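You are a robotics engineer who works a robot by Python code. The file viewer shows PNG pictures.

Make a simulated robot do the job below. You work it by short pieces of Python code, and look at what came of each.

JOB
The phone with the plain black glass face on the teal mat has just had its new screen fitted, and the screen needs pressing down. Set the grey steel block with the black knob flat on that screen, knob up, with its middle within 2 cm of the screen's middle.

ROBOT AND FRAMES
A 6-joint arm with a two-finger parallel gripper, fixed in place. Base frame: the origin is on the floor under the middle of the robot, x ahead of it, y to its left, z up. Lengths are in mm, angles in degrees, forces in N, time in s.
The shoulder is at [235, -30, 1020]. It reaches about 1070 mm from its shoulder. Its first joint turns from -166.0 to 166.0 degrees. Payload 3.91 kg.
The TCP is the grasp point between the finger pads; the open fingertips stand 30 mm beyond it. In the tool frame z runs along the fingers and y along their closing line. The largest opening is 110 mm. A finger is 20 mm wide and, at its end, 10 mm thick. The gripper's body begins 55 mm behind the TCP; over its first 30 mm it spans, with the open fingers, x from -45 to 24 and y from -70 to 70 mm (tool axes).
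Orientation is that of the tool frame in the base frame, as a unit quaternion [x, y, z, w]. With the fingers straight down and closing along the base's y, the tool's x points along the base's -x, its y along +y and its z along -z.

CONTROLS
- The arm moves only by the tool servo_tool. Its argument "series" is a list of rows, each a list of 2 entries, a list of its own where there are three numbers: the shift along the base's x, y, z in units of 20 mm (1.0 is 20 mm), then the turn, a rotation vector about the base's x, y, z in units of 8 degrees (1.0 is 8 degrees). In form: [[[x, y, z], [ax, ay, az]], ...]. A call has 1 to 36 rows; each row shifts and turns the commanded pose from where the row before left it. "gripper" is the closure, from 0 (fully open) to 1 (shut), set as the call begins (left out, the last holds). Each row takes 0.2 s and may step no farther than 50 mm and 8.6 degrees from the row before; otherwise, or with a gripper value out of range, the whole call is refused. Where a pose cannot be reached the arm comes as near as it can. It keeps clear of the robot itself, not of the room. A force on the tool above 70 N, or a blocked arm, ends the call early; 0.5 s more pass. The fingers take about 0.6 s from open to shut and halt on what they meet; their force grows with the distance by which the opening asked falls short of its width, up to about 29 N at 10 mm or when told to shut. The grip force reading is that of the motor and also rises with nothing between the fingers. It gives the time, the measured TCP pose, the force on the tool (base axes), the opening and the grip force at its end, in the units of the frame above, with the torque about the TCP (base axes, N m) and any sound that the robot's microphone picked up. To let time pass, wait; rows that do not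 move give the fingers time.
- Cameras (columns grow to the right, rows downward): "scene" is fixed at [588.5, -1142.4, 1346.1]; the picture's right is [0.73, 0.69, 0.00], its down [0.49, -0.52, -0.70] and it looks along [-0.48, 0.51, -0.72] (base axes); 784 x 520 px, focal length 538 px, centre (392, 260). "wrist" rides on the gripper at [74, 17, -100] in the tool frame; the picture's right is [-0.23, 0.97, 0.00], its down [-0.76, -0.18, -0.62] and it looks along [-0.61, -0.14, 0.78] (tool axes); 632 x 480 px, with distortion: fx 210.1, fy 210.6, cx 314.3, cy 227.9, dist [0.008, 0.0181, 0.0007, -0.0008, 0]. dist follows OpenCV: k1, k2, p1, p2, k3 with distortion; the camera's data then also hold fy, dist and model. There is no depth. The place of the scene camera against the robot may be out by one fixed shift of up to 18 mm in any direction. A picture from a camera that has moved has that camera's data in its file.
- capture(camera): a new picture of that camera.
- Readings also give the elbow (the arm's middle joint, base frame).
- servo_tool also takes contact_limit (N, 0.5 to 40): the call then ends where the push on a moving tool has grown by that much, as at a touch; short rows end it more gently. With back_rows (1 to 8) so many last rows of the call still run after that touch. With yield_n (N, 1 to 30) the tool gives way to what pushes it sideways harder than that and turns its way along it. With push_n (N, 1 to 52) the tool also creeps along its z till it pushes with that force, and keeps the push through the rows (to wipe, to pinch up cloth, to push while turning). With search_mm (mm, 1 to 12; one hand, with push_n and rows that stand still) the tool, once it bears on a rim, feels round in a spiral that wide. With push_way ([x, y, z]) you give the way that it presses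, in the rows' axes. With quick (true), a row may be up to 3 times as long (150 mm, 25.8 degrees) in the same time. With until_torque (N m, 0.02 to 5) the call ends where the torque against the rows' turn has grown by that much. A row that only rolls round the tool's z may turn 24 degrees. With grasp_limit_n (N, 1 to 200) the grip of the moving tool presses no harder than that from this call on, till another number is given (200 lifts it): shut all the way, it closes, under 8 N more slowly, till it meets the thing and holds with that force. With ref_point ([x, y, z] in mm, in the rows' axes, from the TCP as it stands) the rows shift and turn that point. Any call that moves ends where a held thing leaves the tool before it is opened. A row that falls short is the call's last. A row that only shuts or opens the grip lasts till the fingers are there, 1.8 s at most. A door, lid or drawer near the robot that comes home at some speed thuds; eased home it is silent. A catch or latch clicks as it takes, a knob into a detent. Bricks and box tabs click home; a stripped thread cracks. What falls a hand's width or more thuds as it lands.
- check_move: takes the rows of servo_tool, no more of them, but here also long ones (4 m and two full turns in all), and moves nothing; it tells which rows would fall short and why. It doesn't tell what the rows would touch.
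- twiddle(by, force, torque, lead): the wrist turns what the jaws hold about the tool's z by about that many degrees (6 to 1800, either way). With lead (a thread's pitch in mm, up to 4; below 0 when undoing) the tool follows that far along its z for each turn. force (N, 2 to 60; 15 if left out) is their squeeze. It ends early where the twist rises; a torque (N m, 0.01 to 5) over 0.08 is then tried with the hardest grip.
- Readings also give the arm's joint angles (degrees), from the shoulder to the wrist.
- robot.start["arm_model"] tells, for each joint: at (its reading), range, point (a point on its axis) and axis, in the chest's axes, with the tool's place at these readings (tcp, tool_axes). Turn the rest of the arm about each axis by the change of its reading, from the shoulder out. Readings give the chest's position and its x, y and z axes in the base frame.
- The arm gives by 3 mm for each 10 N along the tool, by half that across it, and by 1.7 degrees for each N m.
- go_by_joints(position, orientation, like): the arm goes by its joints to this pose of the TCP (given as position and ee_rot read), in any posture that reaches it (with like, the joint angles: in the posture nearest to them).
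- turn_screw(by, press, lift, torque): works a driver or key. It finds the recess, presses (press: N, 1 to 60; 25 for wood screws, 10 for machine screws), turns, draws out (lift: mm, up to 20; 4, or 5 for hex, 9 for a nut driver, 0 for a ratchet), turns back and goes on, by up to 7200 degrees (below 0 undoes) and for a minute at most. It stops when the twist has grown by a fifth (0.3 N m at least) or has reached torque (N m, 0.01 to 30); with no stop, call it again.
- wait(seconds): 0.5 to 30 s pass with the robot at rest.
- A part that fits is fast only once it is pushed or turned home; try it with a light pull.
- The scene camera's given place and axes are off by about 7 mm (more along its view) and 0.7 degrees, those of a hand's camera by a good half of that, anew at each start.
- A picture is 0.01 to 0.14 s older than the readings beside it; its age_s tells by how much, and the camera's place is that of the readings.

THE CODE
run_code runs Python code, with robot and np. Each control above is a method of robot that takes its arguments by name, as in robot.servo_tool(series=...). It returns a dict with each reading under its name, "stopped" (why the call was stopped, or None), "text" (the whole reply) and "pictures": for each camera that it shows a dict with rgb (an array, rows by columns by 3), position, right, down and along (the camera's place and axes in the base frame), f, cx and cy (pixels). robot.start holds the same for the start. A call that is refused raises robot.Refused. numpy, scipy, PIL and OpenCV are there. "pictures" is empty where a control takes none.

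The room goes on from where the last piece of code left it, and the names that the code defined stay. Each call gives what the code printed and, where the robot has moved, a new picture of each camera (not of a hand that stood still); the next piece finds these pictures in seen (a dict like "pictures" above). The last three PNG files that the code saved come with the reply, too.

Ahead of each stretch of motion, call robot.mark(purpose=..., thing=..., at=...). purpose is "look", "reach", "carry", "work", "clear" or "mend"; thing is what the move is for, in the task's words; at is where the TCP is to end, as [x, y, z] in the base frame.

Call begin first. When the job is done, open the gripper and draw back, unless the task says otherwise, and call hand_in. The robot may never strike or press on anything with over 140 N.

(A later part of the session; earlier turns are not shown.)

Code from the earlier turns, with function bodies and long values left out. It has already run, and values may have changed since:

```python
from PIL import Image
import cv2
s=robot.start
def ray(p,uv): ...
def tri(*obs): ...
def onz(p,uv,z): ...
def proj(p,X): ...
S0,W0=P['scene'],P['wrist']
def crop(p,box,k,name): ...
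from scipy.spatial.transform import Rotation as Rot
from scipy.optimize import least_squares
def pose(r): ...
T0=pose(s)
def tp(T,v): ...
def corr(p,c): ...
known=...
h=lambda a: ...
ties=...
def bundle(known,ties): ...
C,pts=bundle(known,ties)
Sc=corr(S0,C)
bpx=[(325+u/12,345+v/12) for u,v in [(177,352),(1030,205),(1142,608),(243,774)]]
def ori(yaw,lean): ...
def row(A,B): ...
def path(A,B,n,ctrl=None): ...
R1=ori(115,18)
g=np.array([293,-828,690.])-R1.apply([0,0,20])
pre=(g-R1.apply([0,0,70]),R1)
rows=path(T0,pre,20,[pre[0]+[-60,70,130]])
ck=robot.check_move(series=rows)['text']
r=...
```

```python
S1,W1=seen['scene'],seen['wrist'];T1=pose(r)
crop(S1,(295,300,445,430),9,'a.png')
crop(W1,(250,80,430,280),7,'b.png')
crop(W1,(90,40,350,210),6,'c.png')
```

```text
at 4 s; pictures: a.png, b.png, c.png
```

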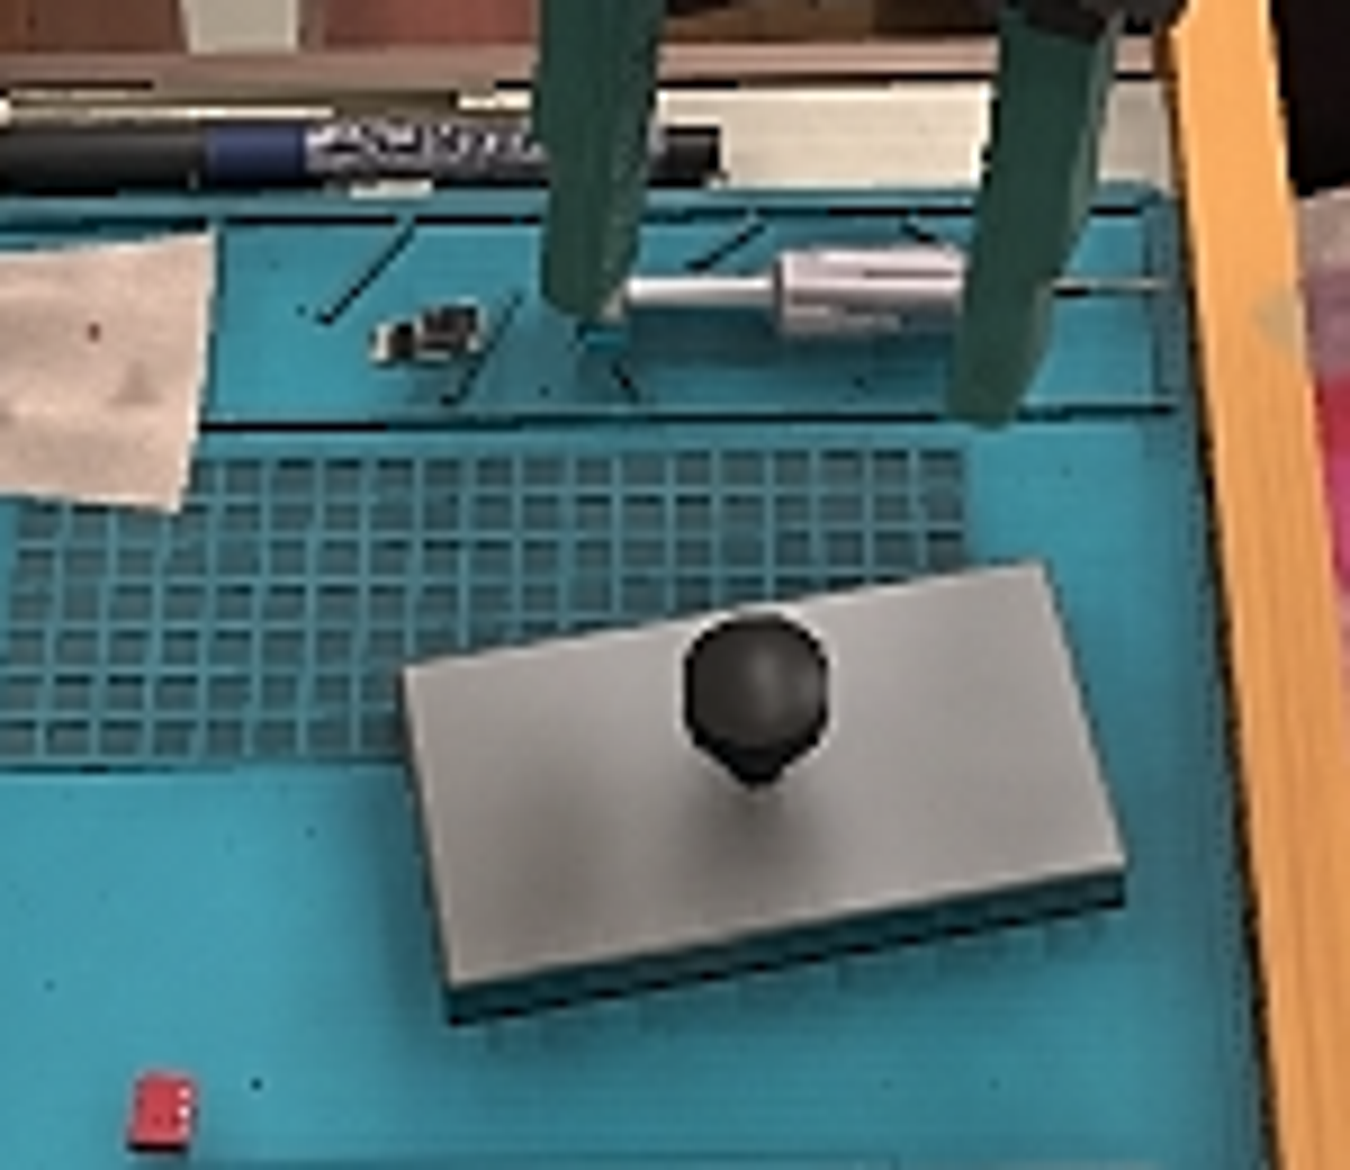

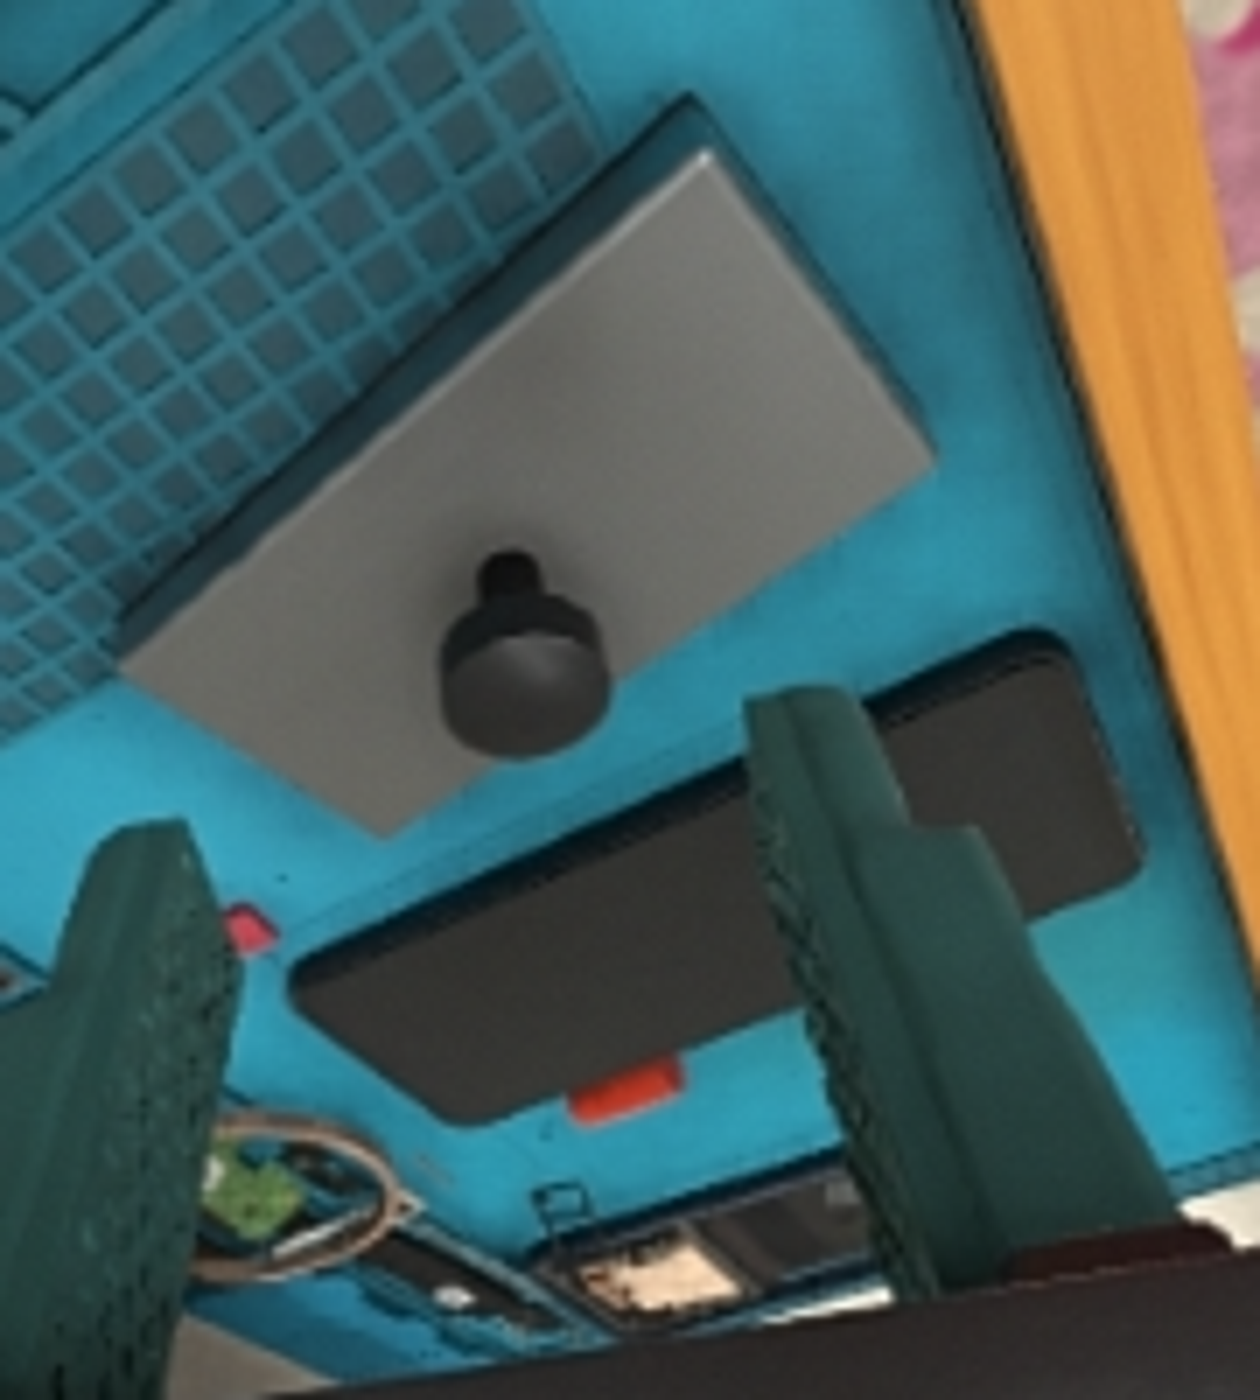

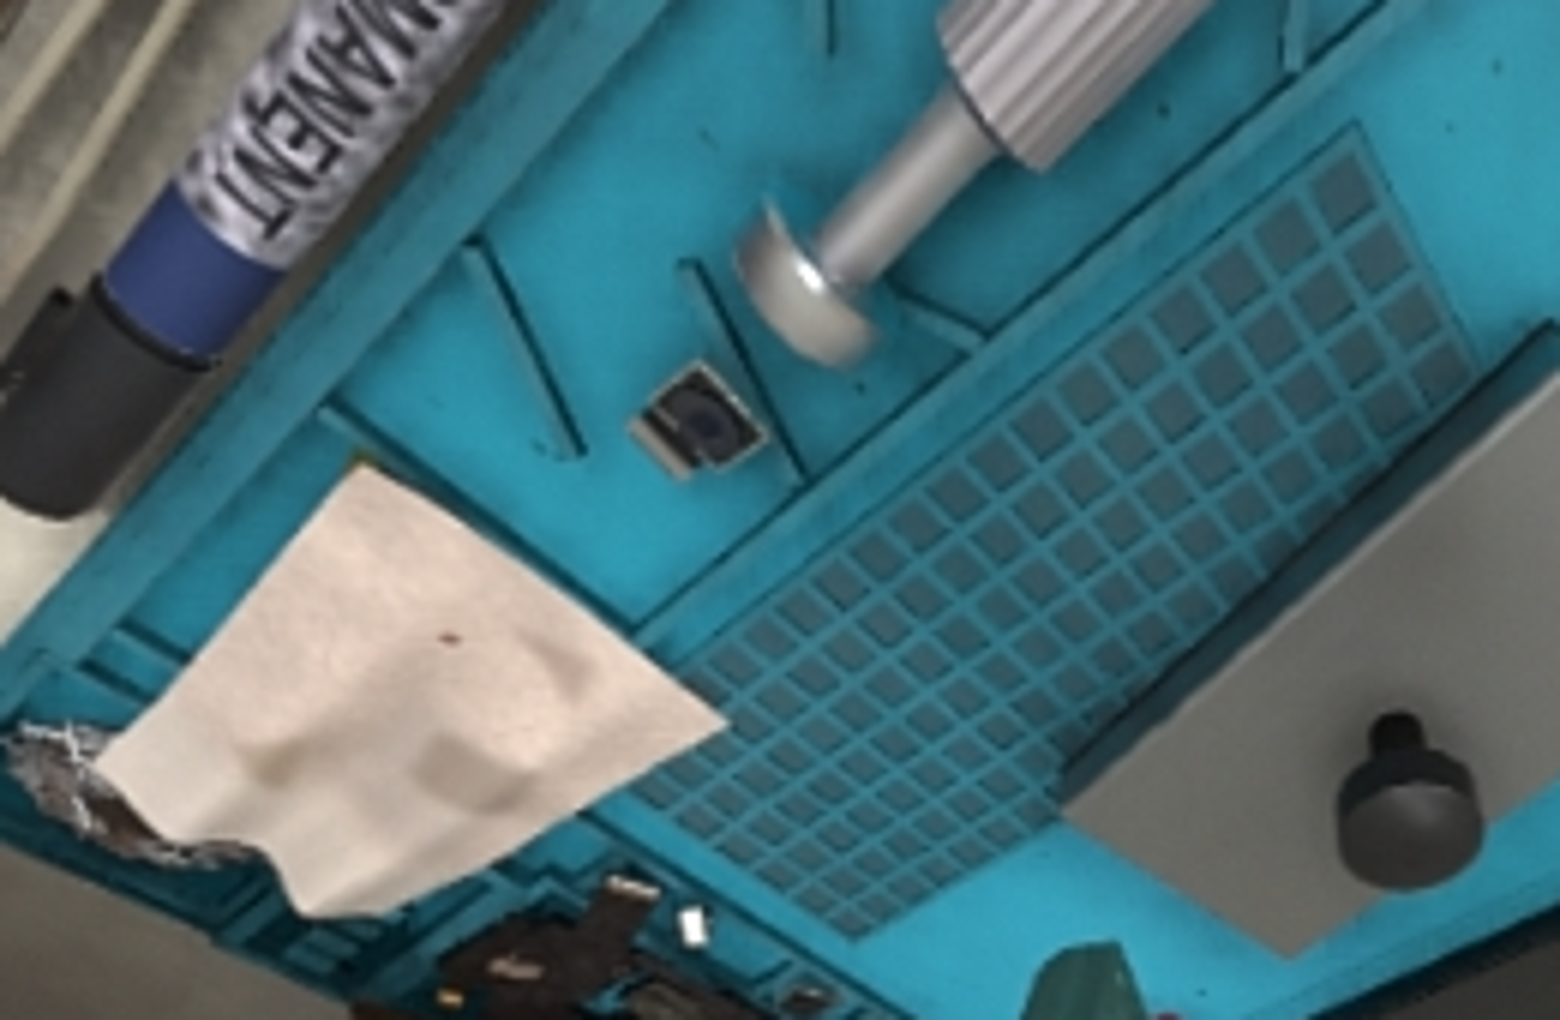

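```python
A=lambda u,v:(S1,(295+u/9,300+v/9));B=lambda u,v:(W1,(250+u/7,80+v/7));D=lambda u,v:(W1,(90+u/6,40+v/6))
ties2=dict(ties)
ties2['cloth']=[A(217,229),D(360,462),ties['cloth'][1]]
ties2.update({'b0':[(S0,bpx[0]),B(116,668)],'b1':[(S0,bpx[1]),B(708,150)],'b2':[(S0,bpx[2]),B(940,462)],'b3':[(S0,bpx[3]),B(387,841)],
'cl2':[A(179,514),D(731,722)],'spot':[A(94,330),D(449,638)],'grid':[A(966,447),D(1356,121)],'dot':[A(256,1084),B(283,877)],'dot2':[A(544,392),D(860,387)],'dot3':[A(861,384),D(1164,110)],'dot4':[A(1066,470),D(1497,66)],'knob':[A(756,688),B(525,675)],'cap':[(S0,(220+577/5,280+1068/5)),B(626,1085)]})
known2=known+[(*B(186,819),tp(T1,[10,-27.3,30])),(*B(745,698),tp(T1,[10,27.3,30])),(*A(948,412),tp(T1,[-10,27.3,30])),(*A(600,318),tp(T1,[-10,-27.3,30]))]
C,pts=bundle(known2,ties2)
for k,v in pts.items():print(k,v)
b=np.array([pts['b%d'%i] for i in range(4)]);print(b.mean(0),np.linalg.norm(b-np.roll(b,1,0),axis=1),np.degrees(np.arctan2(*(b[1]-b[0]+b[2]-b[3])[1::-1])))
Wc=corr(W1,C);Sc=corr(S1,C);bc=b.mean(0)
im=np.array(Image.fromarray(W1['rgb']).crop((300,145,350,200)).resize((1000,1100),Image.BICUBIC))
for dz,rad,col in [(0,4.5,(255,255,0)),(14,11,(255,0,0)),(22,11,(0,255,0))]:
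    q=np.array([(proj(Wc,bc+[rad*np.cos(a),rad*np.sin(a),dz])-[300,145])*20 for a in np.linspace(0,6.283,60)]).astype(np.int32)
    cv2.polylines(im,[q],True,col,1)
Image.fromarray(im).save('a.png')
crop(S1,(295,415,445,505),9,'b.png')
```

```text
c [10.14  0.91 -8.42  0.8   0.51 -0.55 -1.44 -1.54  0.66  0.06 -0.65 -0.2 ]
res [ 1.7 -0.4 -0.3 -0.1 -0.5 -0.8  0.7 -2.7  1.3 -0.1 -0.8 -2.2 -0.3  1.
  0.   0.2 -0.3  1.1 -0.4 -0.5  0.9 -0.2  1.1  0.4 -0.5 -0.   0.4  0.1
 -0.3 -0.1 -0.3 -0.1  0.3  0.1 -0.5 -0.2  0.3  0.   0.5  0.  -0.2 -0.
 -0.5 -0.   0.2  0.1  0.  -0.  -0.  -0.  -0.1  0.   0.1  0.  -0.3  0.6
 -0.2 -0.   0.9  0.8 -0.2  0.   0.3  0.1  0.4 -0.2 -1.  -0.4 -0.3 -0.2
  0.2 -0.1 -0.2 -0.   0.1 -0.  -0.7 -0.   0.4 -0.1 -0.  -0.   0.  -0.
  0.2  0.1 -0.1  0.1  0.4  0.4 -0.3  0.1 -0.  -0.   0.  -0.   0.3  0.1
 -0.3  0.1  0.3  0.2 -0.2  0.1 -0.5 -0.1  0.2 -0.1 -0.5 -0.   0.2 -0.1
  0.3  0.1 -0.2  0.1  0.3  0.1 -0.4  0.1]
t1 [-144.4 -873.4  759.6]
t2 [ -67.1 -794.9  759. ]
t3 [ -13.2 -848.6  759.1]
t4 [ -90.8 -926.6  760. ]
g1 [-230.  -590.5  754.4]
g2 [-200.6 -620.1  755. ]
dr [ 230.9 -655.8  669.9]
sd [ 214.9 -786.8  671.6]
cloth [ 152.6 -822.7  665.3]
pen [ 200.7 -743.1  659.5]
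flower [ 376.9 -654.8  489.1]
b0 [ 246.2 -863.9  670.9]
b1 [ 308.4 -776.1  672.3]
b2 [ 355.2 -808.9  670.7]
b3 [ 294.  -897.3  670.1]
cl2 [ 189.9 -864.1  658.5]
spot [ 153.2 -851.   663.6]
grid [ 277.4 -760.4  658.3]
dot [ 278.7 -925.4  657. ]
dot2 [ 216.6 -803.   658.4]
dot3 [ 254.8 -763.7  658.8]
dot4 [ 292.8 -752.2  658.1]
knob [ 301.  -836.3  692.7]
cap [ 367.4 -983.6  661.9]
[ 300.95 -836.55  671.  ] [ 58.31843619 107.6087357   57.17202113 107.51911458] 54.99488761349499
at 4 s; pictures: a.png, b.png
```

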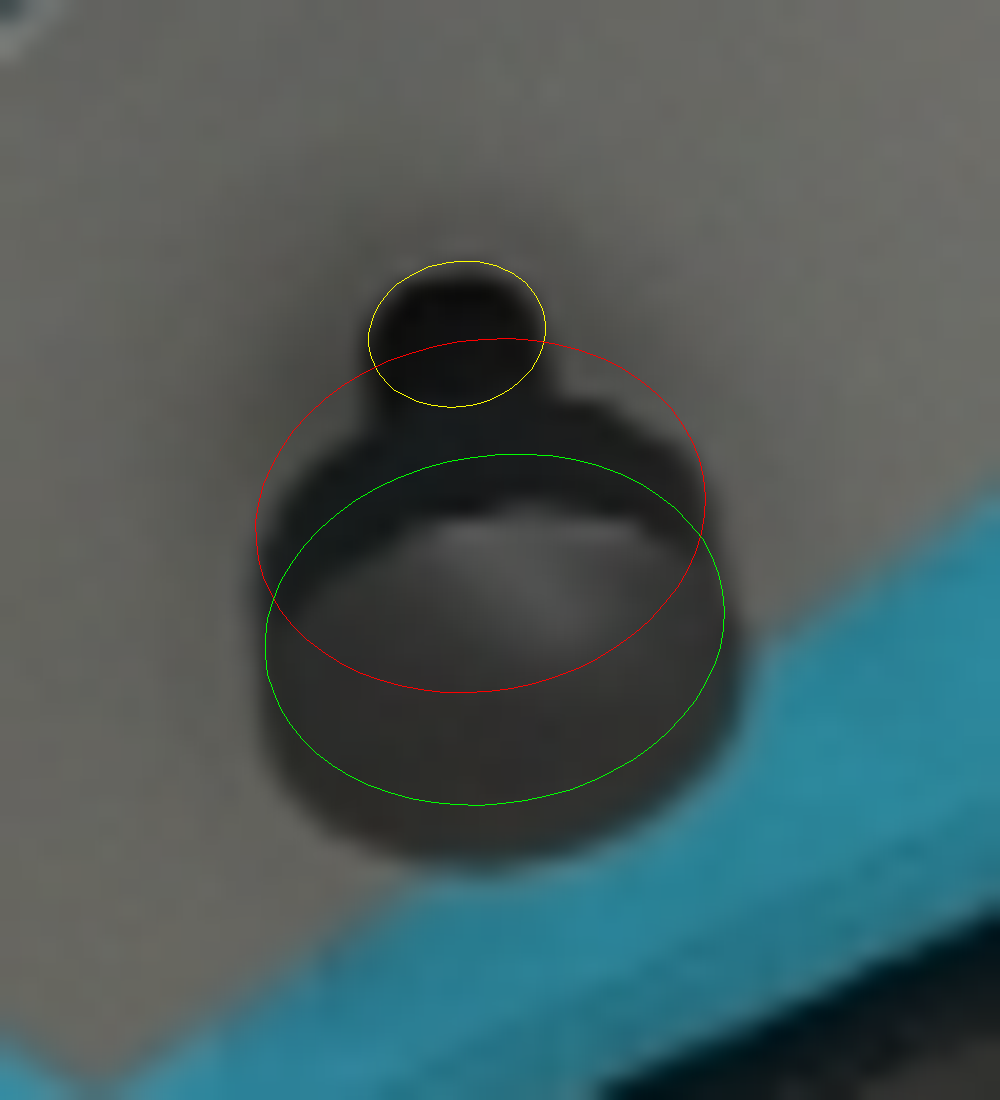

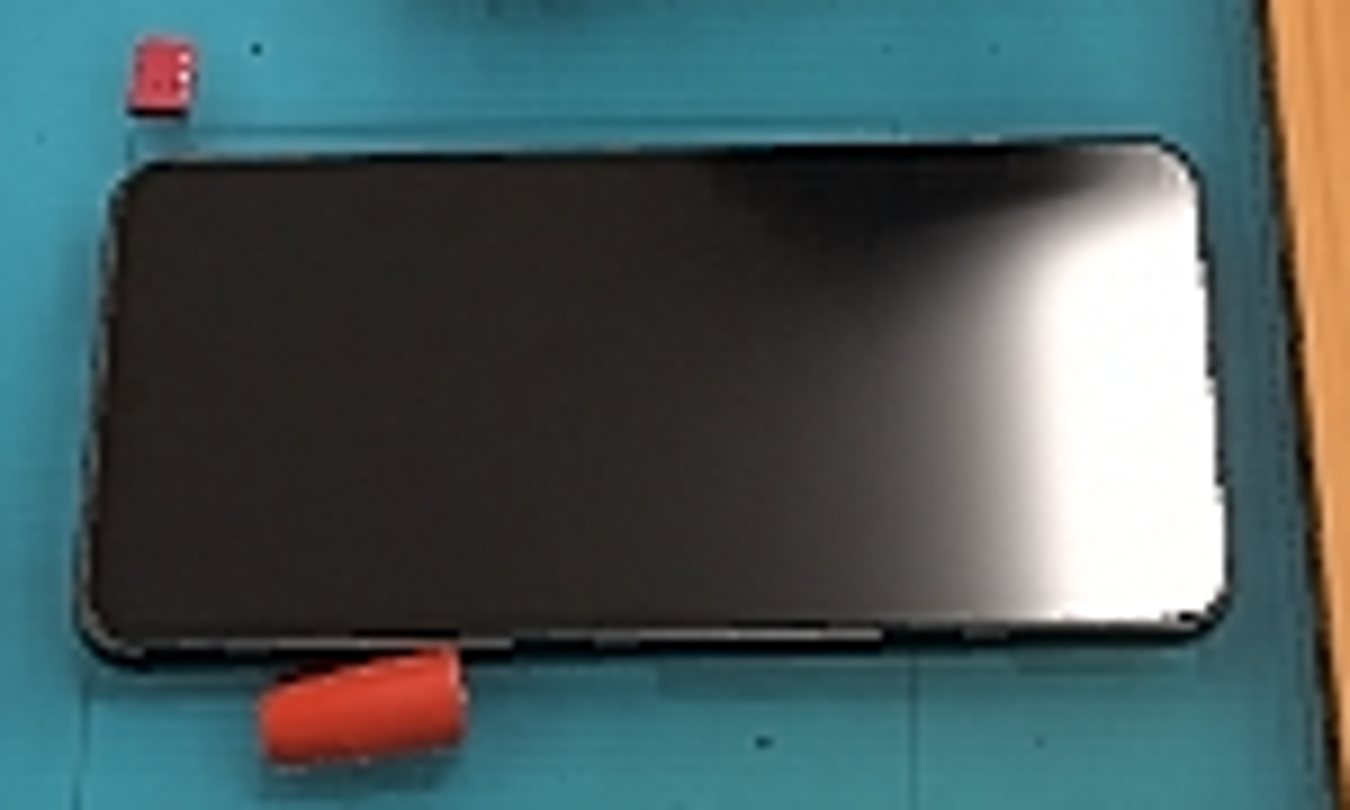

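```python
E=lambda u,v:(295+u/9,415+v/9)
ph=np.array([onz(Sc,E(*q),665.5) for q in [(113,162),(1196,136),(1238,626),(72,646)]])
pc=ph.mean(0);pang=np.degrees(np.arctan2(*(ph[1]-ph[0]+ph[2]-ph[3])[1::-1]))
print(ph,pc,pang,np.linalg.norm(ph-np.roll(ph,1,0),axis=1))
print([((proj(Wc,q)-[250,80])*7).round() for q in ph])
knob=np.array([301,-836.4,693.])
G=(knob-R1.apply([0,0,16]),R1)
robot.mark(purpose='reach',thing='grey steel block with the black knob',at=G[0].tolist())
r=robot.servo_tool(series=path(pre,G,8,[tp(G,[0,0,-35])]));print(G[0],r['text'])
```

```text
[[  280.8  -955.5   665.5]
 [  396.7  -839.    665.5]
 [  449.6  -891.6   665.5]
 [  332.5 -1007.    665.5]] [ 364.9   -923.275  665.5  ] 44.864432695525 [ 72.97355685 164.33216362  74.60006702 164.40672127]
[array([ 274., 1002.]), array([1076.,  643.]), array([1165.,  882.]), array([ 461., 1139.])]
[ 298.9104604  -831.91896787  708.21690426] t: 6.2
position: [297.4, -831.9, 708.5]
ee_rot: [0.532, 0.832, -0.085, 0.132]
force: [0.8, 0.5, 0.3]
moment: [0.01, -0.03, 0.01]
width: 54.6
gripper_force: 0.0
joint angles: [87.1, 64.2, 0.0, 69.4, 13.1, 30.3, -32.4]
elbow: [252.7, -435.1, 1169.6]
joints allow a turn about the tool's z of: [200.0, -140.0]
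chest position: [236.3, -0.9, 1020.5]
chest axes: [[1.0, 0.0, -0.0001], [0.0, 1.0, 0.0002], [0.0001, -0.0002, 1.0]]
at 6 s; pictures: scene, wrist
```

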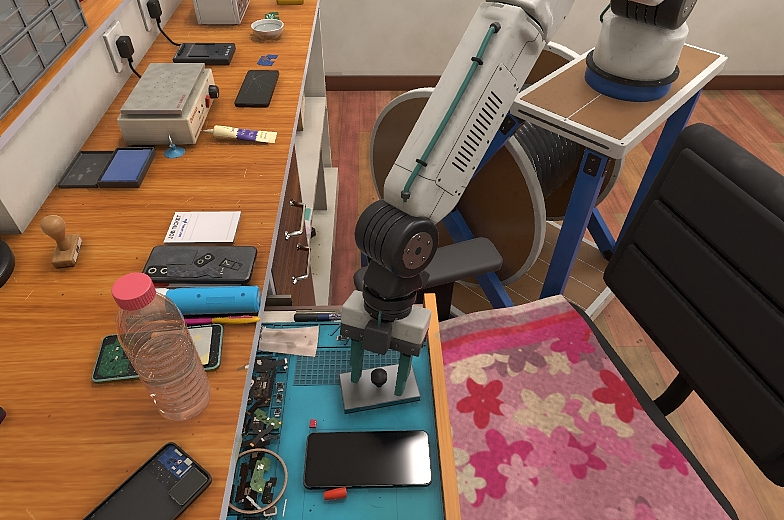

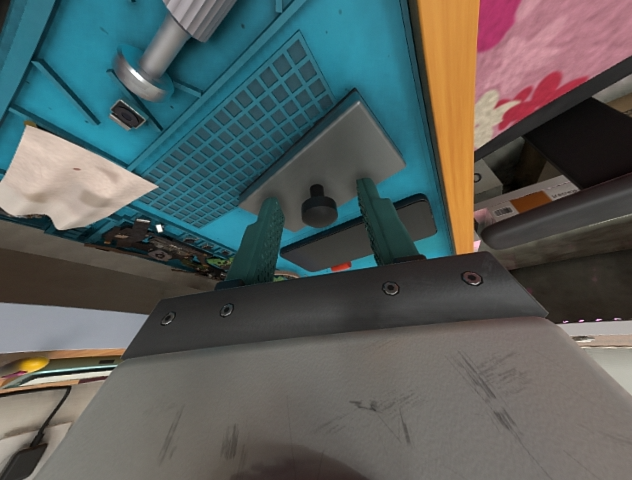

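```python
S2,W2=seen['scene'],seen['wrist'];T2=pose(r)
k,e=tri((corr(S2,C),A(756,688)[1]),(corr(W2,C),(319.3,212)));print(k,e,T2[1].inv().apply(k-T2[0]))
crop(S2,(335,335,435,420),11,'a.png');crop(W2,(230,140,420,280),6,'b.png')
```

```text
[ 301.3 -837.4  694.5] [0.4, 0.4] [-1.96051783  1.24730517 15.36426372]
at 6 s; pictures: a.png, b.png
```

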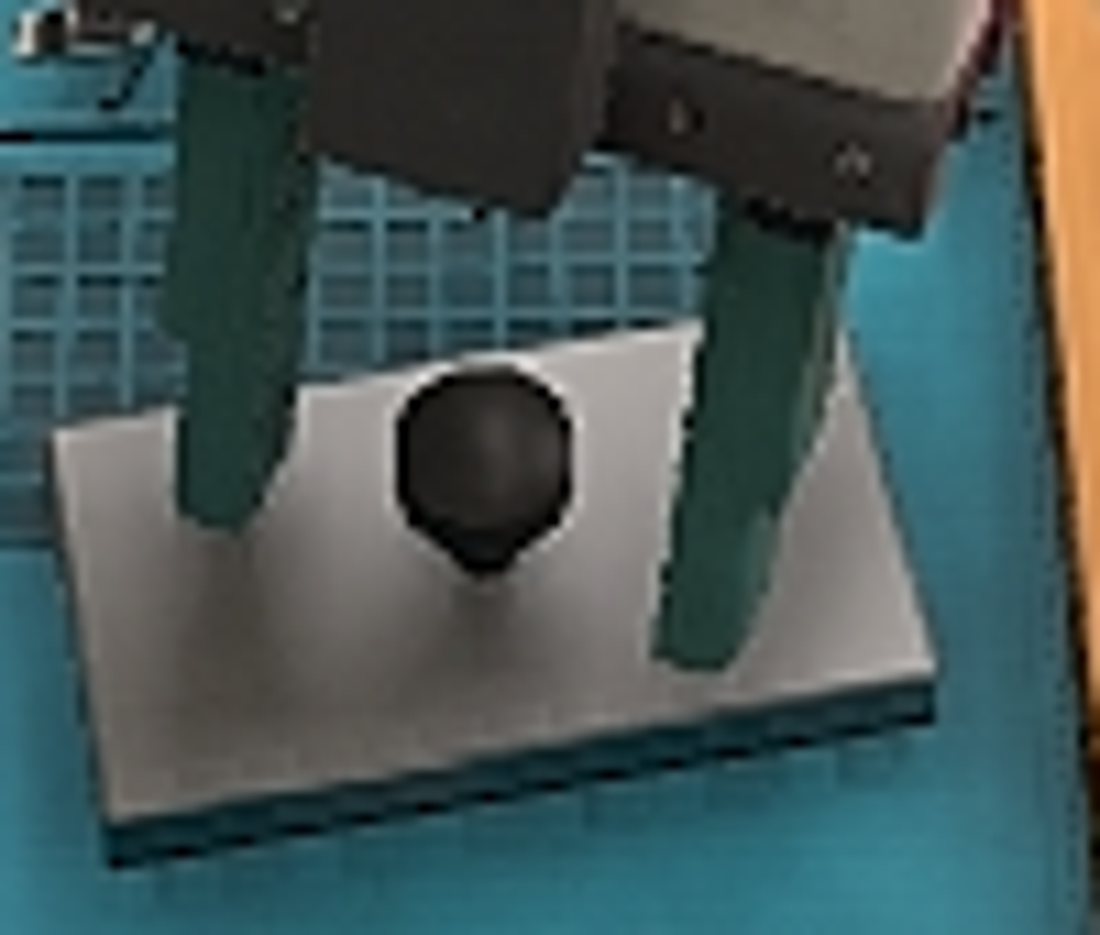

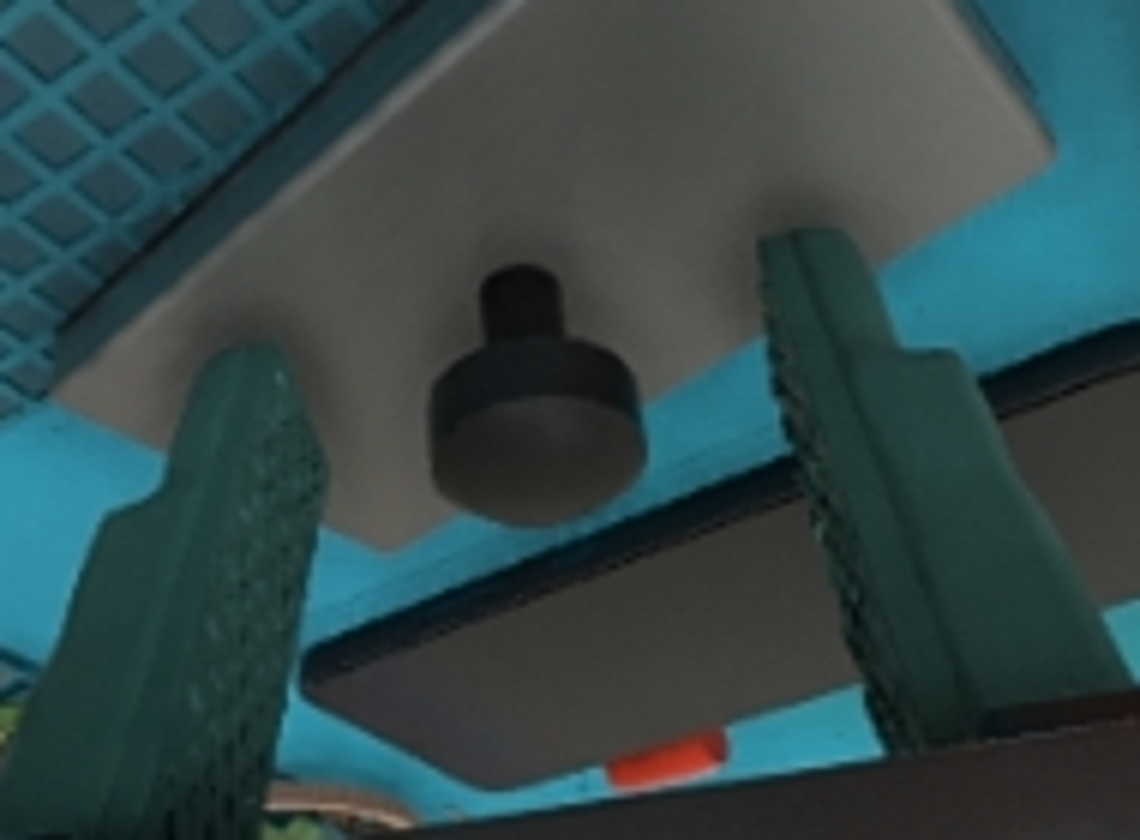

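```python
Z=[[0,0,0],[0,0,0]]
r=robot.servo_tool(series=[Z],gripper=1.0);print(r['text']);Tg=pose(r)
```

```text
t: 7.4
position: [297.4, -831.8, 708.5]
ee_rot: [0.532, 0.832, -0.085, 0.132]
force: [1.1, -2.2, -0.1]
mean force: [0.47, -0.72, 0.0]
moment: [-0.02, -0.05, -0.01]
width: 23.4
gripper_force: 29.4
joint angles: [87.1, 64.1, 0.0, 69.5, 13.2, 30.2, -32.5]
elbow: [252.7, -435.1, 1169.6]
joints allow a turn about the tool's z of: [200.0, -140.0]
chest position: [236.3, -1.0, 1020.5]
chest axes: [[1.0, 0.0, -0.0001], [0.0, 1.0, 0.0003], [0.0001, -0.0003, 1.0]]
at 7 s; pictures: scene, wrist
```

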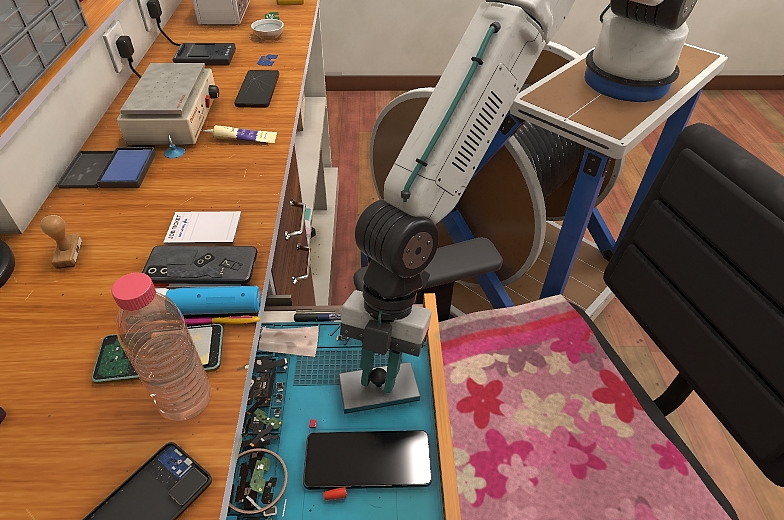

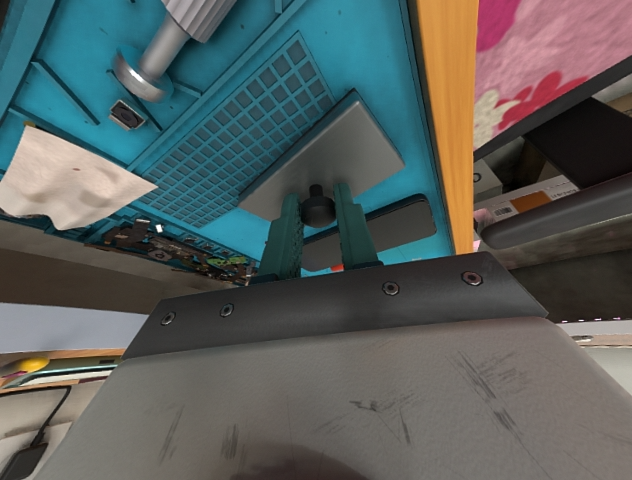

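```python
Wg=seen['wrist']
Rz=Rot.from_euler('z',pang-55.2,degrees=True)
off=np.array([300.2,-837.2,0])-[Tg[0][0],Tg[0][1],0]
tgt=np.array([pc[0],pc[1],Tg[0][2]+8])-Rz.apply(off)
H=(tgt+[0,0,15],Rz*Tg[1])
rows=path(Tg,H,16,[Tg[0]+[0,0,65],H[0]+[0,0,35]])
ck=robot.check_move(series=rows)['text'];print(ck,tgt)
if 'every row' in ck:
    robot.mark(purpose='carry',thing='grey steel block with the black knob',at=tgt.tolist())
    r=robot.servo_tool(series=rows);print(r['text'])
```

```text
every row is in reach [ 363.1142631  -917.46026495  716.5       ]
t: 10.9
position: [364.2, -916.9, 731.6]
ee_rot: [0.601, 0.783, -0.099, 0.126]
force: [-1.3, -0.1, -7.0]
moment: [0.0, -0.01, 0.02]
width: 23.4
gripper_force: 28.8
joint angles: [82.2, 76.5, 0.0, 39.7, 3.1, 45.6, -9.0]
elbow: [293.3, -455.4, 1080.6]
joints allow a turn about the tool's z of: [180.0, -160.0]
chest position: [236.4, -1.1, 1020.5]
chest axes: [[1.0, 0.0, -0.0002], [0.0, 1.0, 0.0004], [0.0002, -0.0004, 1.0]]
at 11 s; pictures: scene, wrist
```

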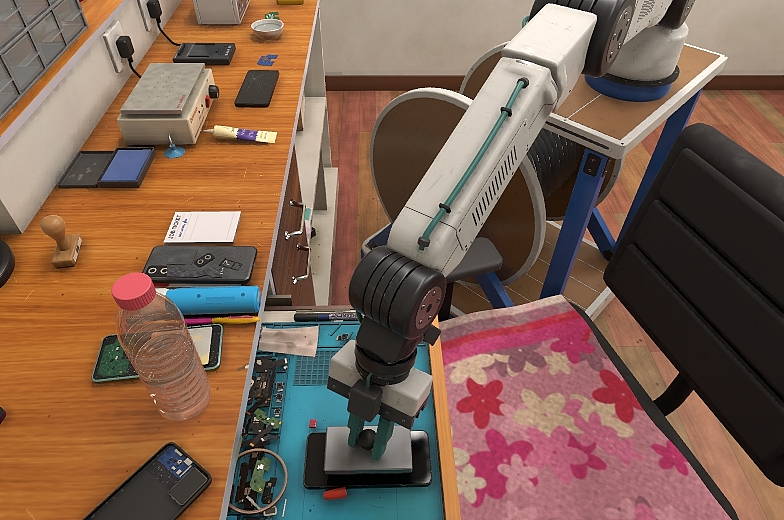

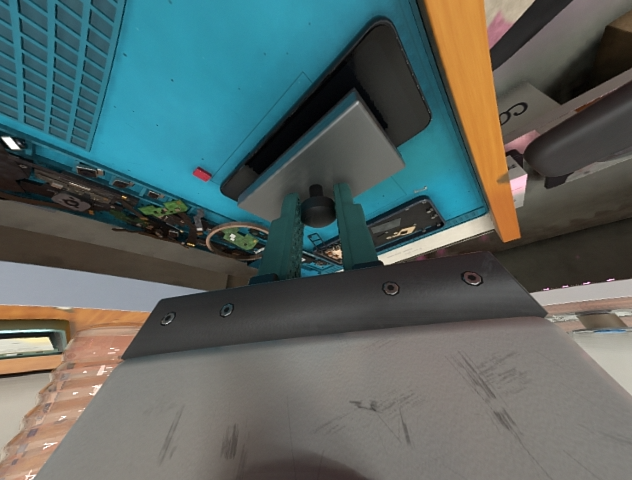

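```python
S3,W3=seen['scene'],seen['wrist']
bb=np.array([tri((corr(S3,C),a),(corr(W3,C),b))[0] for a,b in [((328,427.5),(238,205.5)),((410,426),(359,100)),((412.5,468.5),(405,166)),((324.5,471),(294,231.5))]])
print(bb,bb.mean(0),pc)
crop(S3,(295,405,445,505),9,'a.png');crop(W3,(200,0,460,260),5,'b.png')
```

```text
[[ 307.3 -940.   695.7]
 [ 384.3 -864.1  695.2]
 [ 424.5 -904.8  695.1]
 [ 347.5 -981.7  694.2]] [ 365.9  -922.65  695.05] [ 364.9   -923.275  665.5  ]
at 11 s; pictures: a.png, b.png
```

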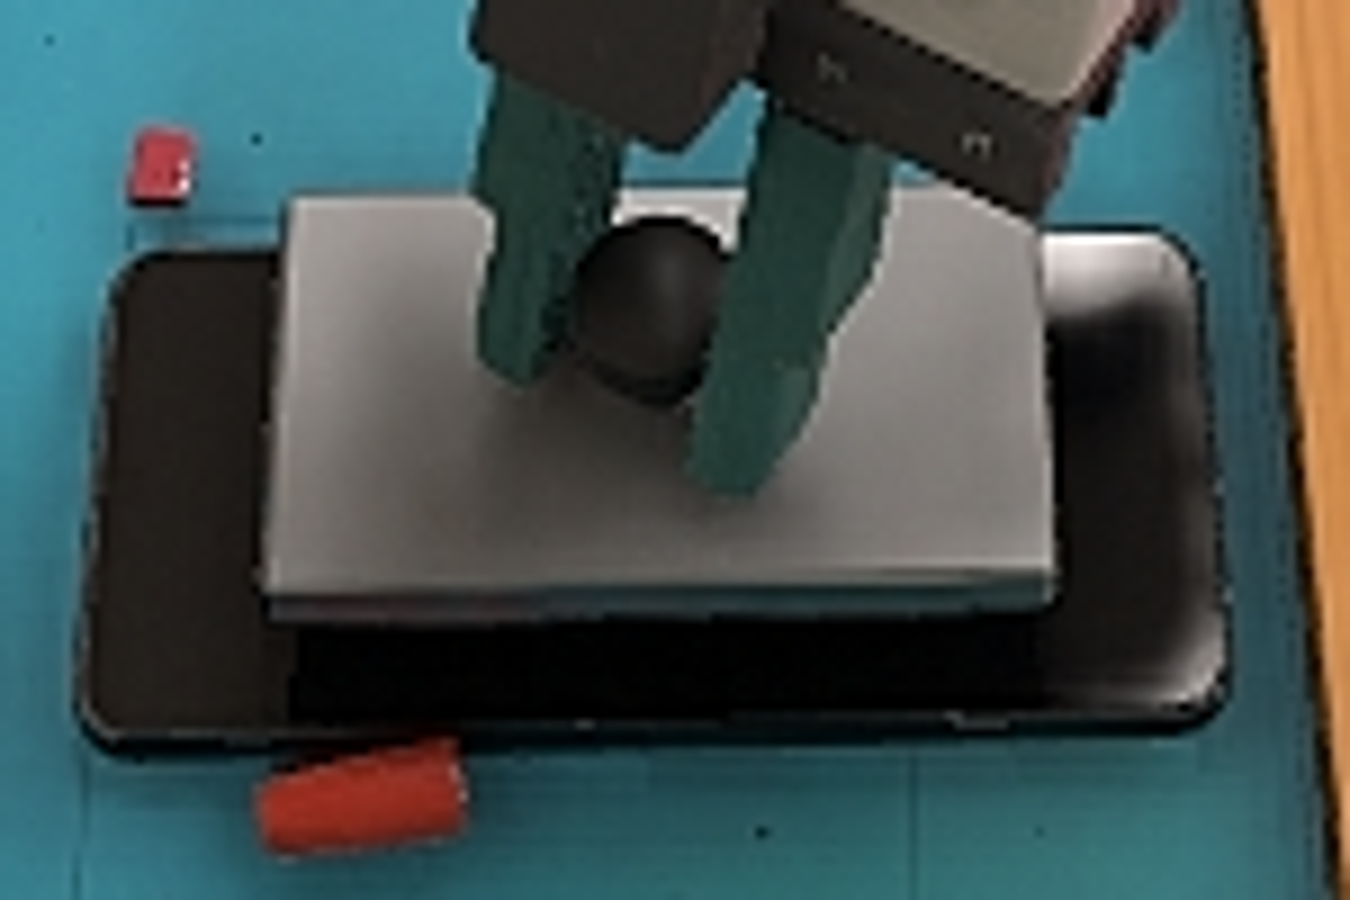

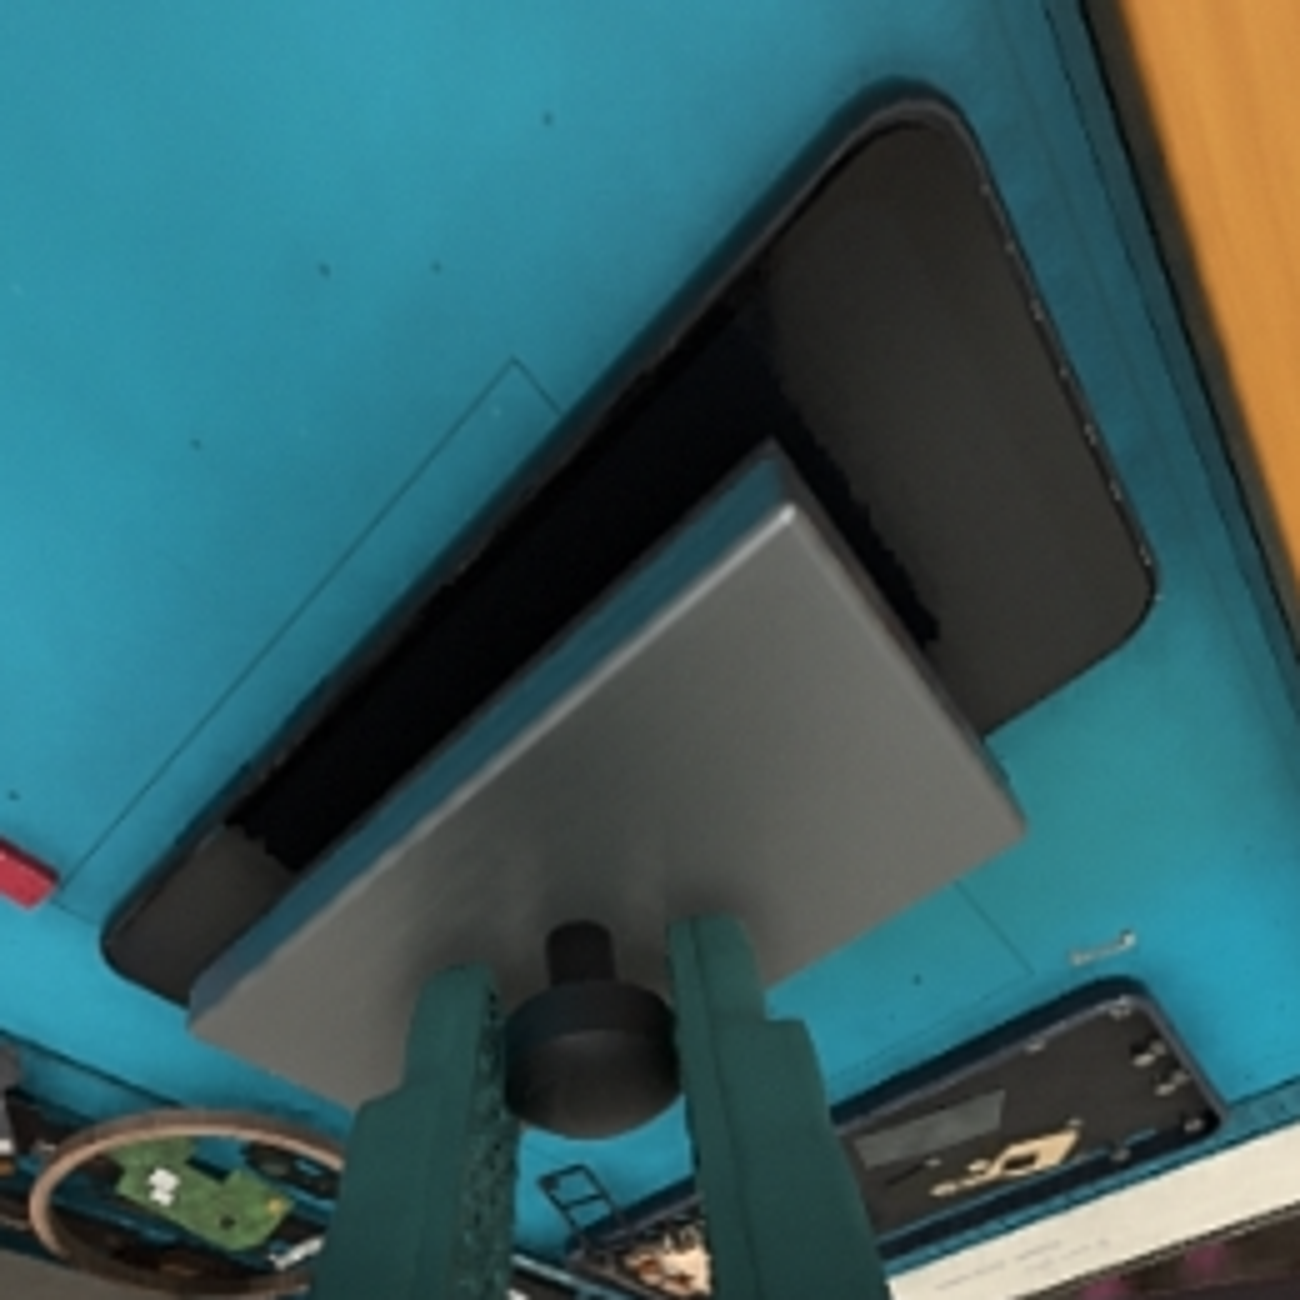

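```python
dz=[2,3.5,3.5,2,1.5]+[1]*9
r=robot.servo_tool(series=[[[0,0,-d/20],[0,0,0]] for d in dz],contact_limit=5);print(r['stopped'],r['text'])
```

```text
stopped in row 12: the force on the tool changed by as much as was asked; the commanded pose now lies on the row's line, as far along as the tool got t: 13.8
position: [365.1, -916.9, 715.0]
ee_rot: [0.604, 0.782, -0.096, 0.124]
force: [0.2, -1.2, -4.4]
moment: [0.01, -0.02, 0.0]
width: 23.4
gripper_force: 28.6
joint angles: [82.2, 78.7, 0.0, 37.5, 2.9, 45.9, -8.4]
elbow: [293.4, -457.3, 1064.3]
joints allow a turn about the tool's z of: [180.0, -160.0]
chest position: [236.3, -1.1, 1020.5]
chest axes: [[1.0, 0.0, -0.0001], [0.0, 1.0, 0.0004], [0.0001, -0.0004, 1.0]]
stopped in row 12: the force on the tool changed by as much as was asked; the commanded pose now lies on the row's line, as far along as the tool got
at 14 s; pictures: scene, wrist
```

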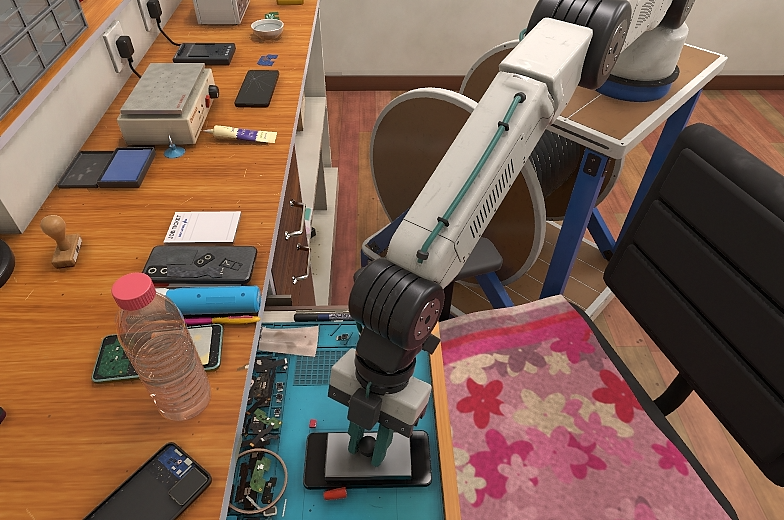

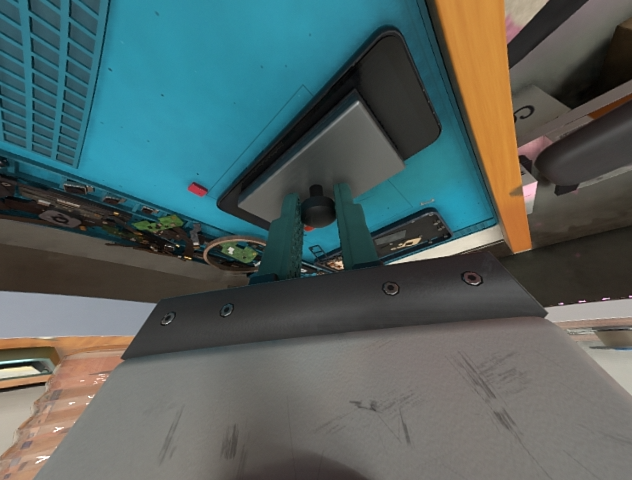

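```python
r=robot.servo_tool(series=[[[0,0,-0.75/20],[0,0,0]]]*2);print(r['position'],r['force'])
if r['force'][2]>-2.5:
    Tp=pose(r);U=(tp(Tp,[0,0,-150])+[0,20,0],Tp[1])
    robot.mark(purpose='clear',thing='grey steel block with the black knob',at=U[0].tolist())
    r=robot.servo_tool(series=[Z],gripper=0.5);print(r['width'],r['force'])
    if r['width']>45:
        r=robot.servo_tool(series=path(Tp,U,9,[tp(Tp,[0,0,-70])]),gripper=0.0);print(r['text'])
```

```text
[364.6, -916.4, 714.9] [0.7, -1.1, -3.0]
at 14 s; pictures: scene, wrist
```

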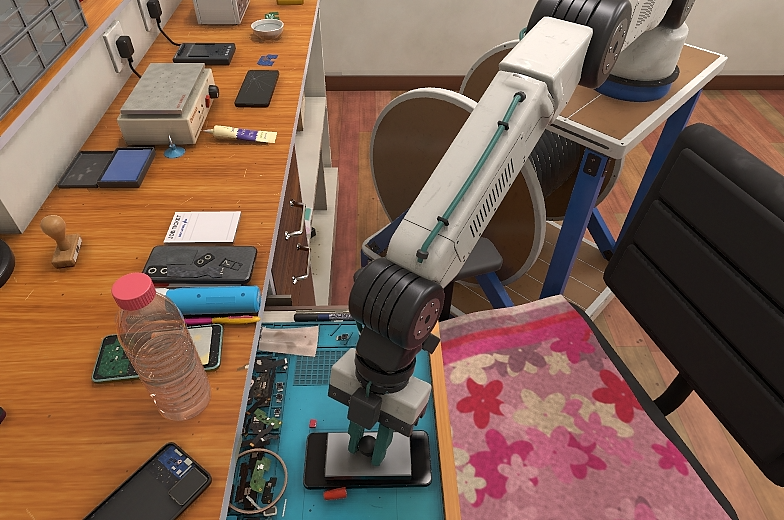

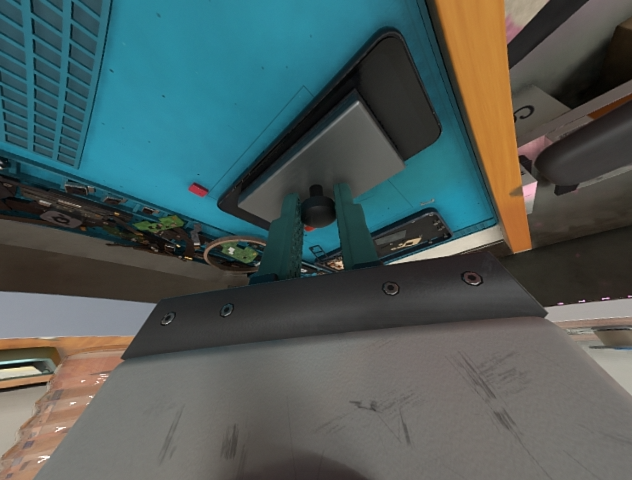

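```python
print(r['moment'])
Tp=pose(r);U=(tp(Tp,[0,0,-150])+[0,20,0],Tp[1])
robot.mark(purpose='clear',thing='grey steel block with the black knob',at=U[0].tolist())
r=robot.servo_tool(series=[Z],gripper=0.5);print(r['text'])
if r['width']>45:
    r=robot.servo_tool(series=path(Tp,U,9,[tp(Tp,[0,0,-70])]),gripper=0.0);print(r['text'])
S4=robot.capture(camera='scene')['pictures']['scene']
crop(S4,(295,415,445,505),9,'a.png')
```

```text
[0.03, -0.09, 0.0]
t: 15.3
position: [364.5, -916.8, 713.2]
ee_rot: [0.605, 0.781, -0.097, 0.125]
force: [-0.1, -0.4, 0.3]
mean force: [0.11, 0.36, -0.27]
moment: [-0.02, -0.02, 0.0]
width: 55.5
gripper_force: 0.1
joint angles: [82.2, 78.7, 0.0, 37.8, 3.0, 45.6, -8.5]
elbow: [292.2, -455.5, 1063.7]
joints allow a turn about the tool's z of: [180.0, -160.0]
chest position: [236.3, -0.9, 1020.5]
chest axes: [[1.0, 0.0, -0.0001], [0.0, 1.0, 0.0002], [0.0001, -0.0002, 1.0]]
t: 17.5
position: [352.9, -852.4, 858.3]
ee_rot: [0.605, 0.781, -0.097, 0.125]
force: [-0.6, 0.4, 0.1]
moment: [0.02, -0.02, 0.01]
width: 109.4
gripper_force: 0.1
joint angles: [82.4, 54.7, 0.0, 65.8, 3.3, 41.6, -9.0]
elbow: [286.9, -399.8, 1233.8]
joints allow a turn about the tool's z of: [180.0, -160.0]
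chest position: [236.3, -0.9, 1020.5]
chest axes: [[1.0, 0.0, -0.0001], [0.0, 1.0, 0.0002], [0.0001, -0.0002, 1.0]]
at 18 s; pictures: scene, wrist, a.png
```

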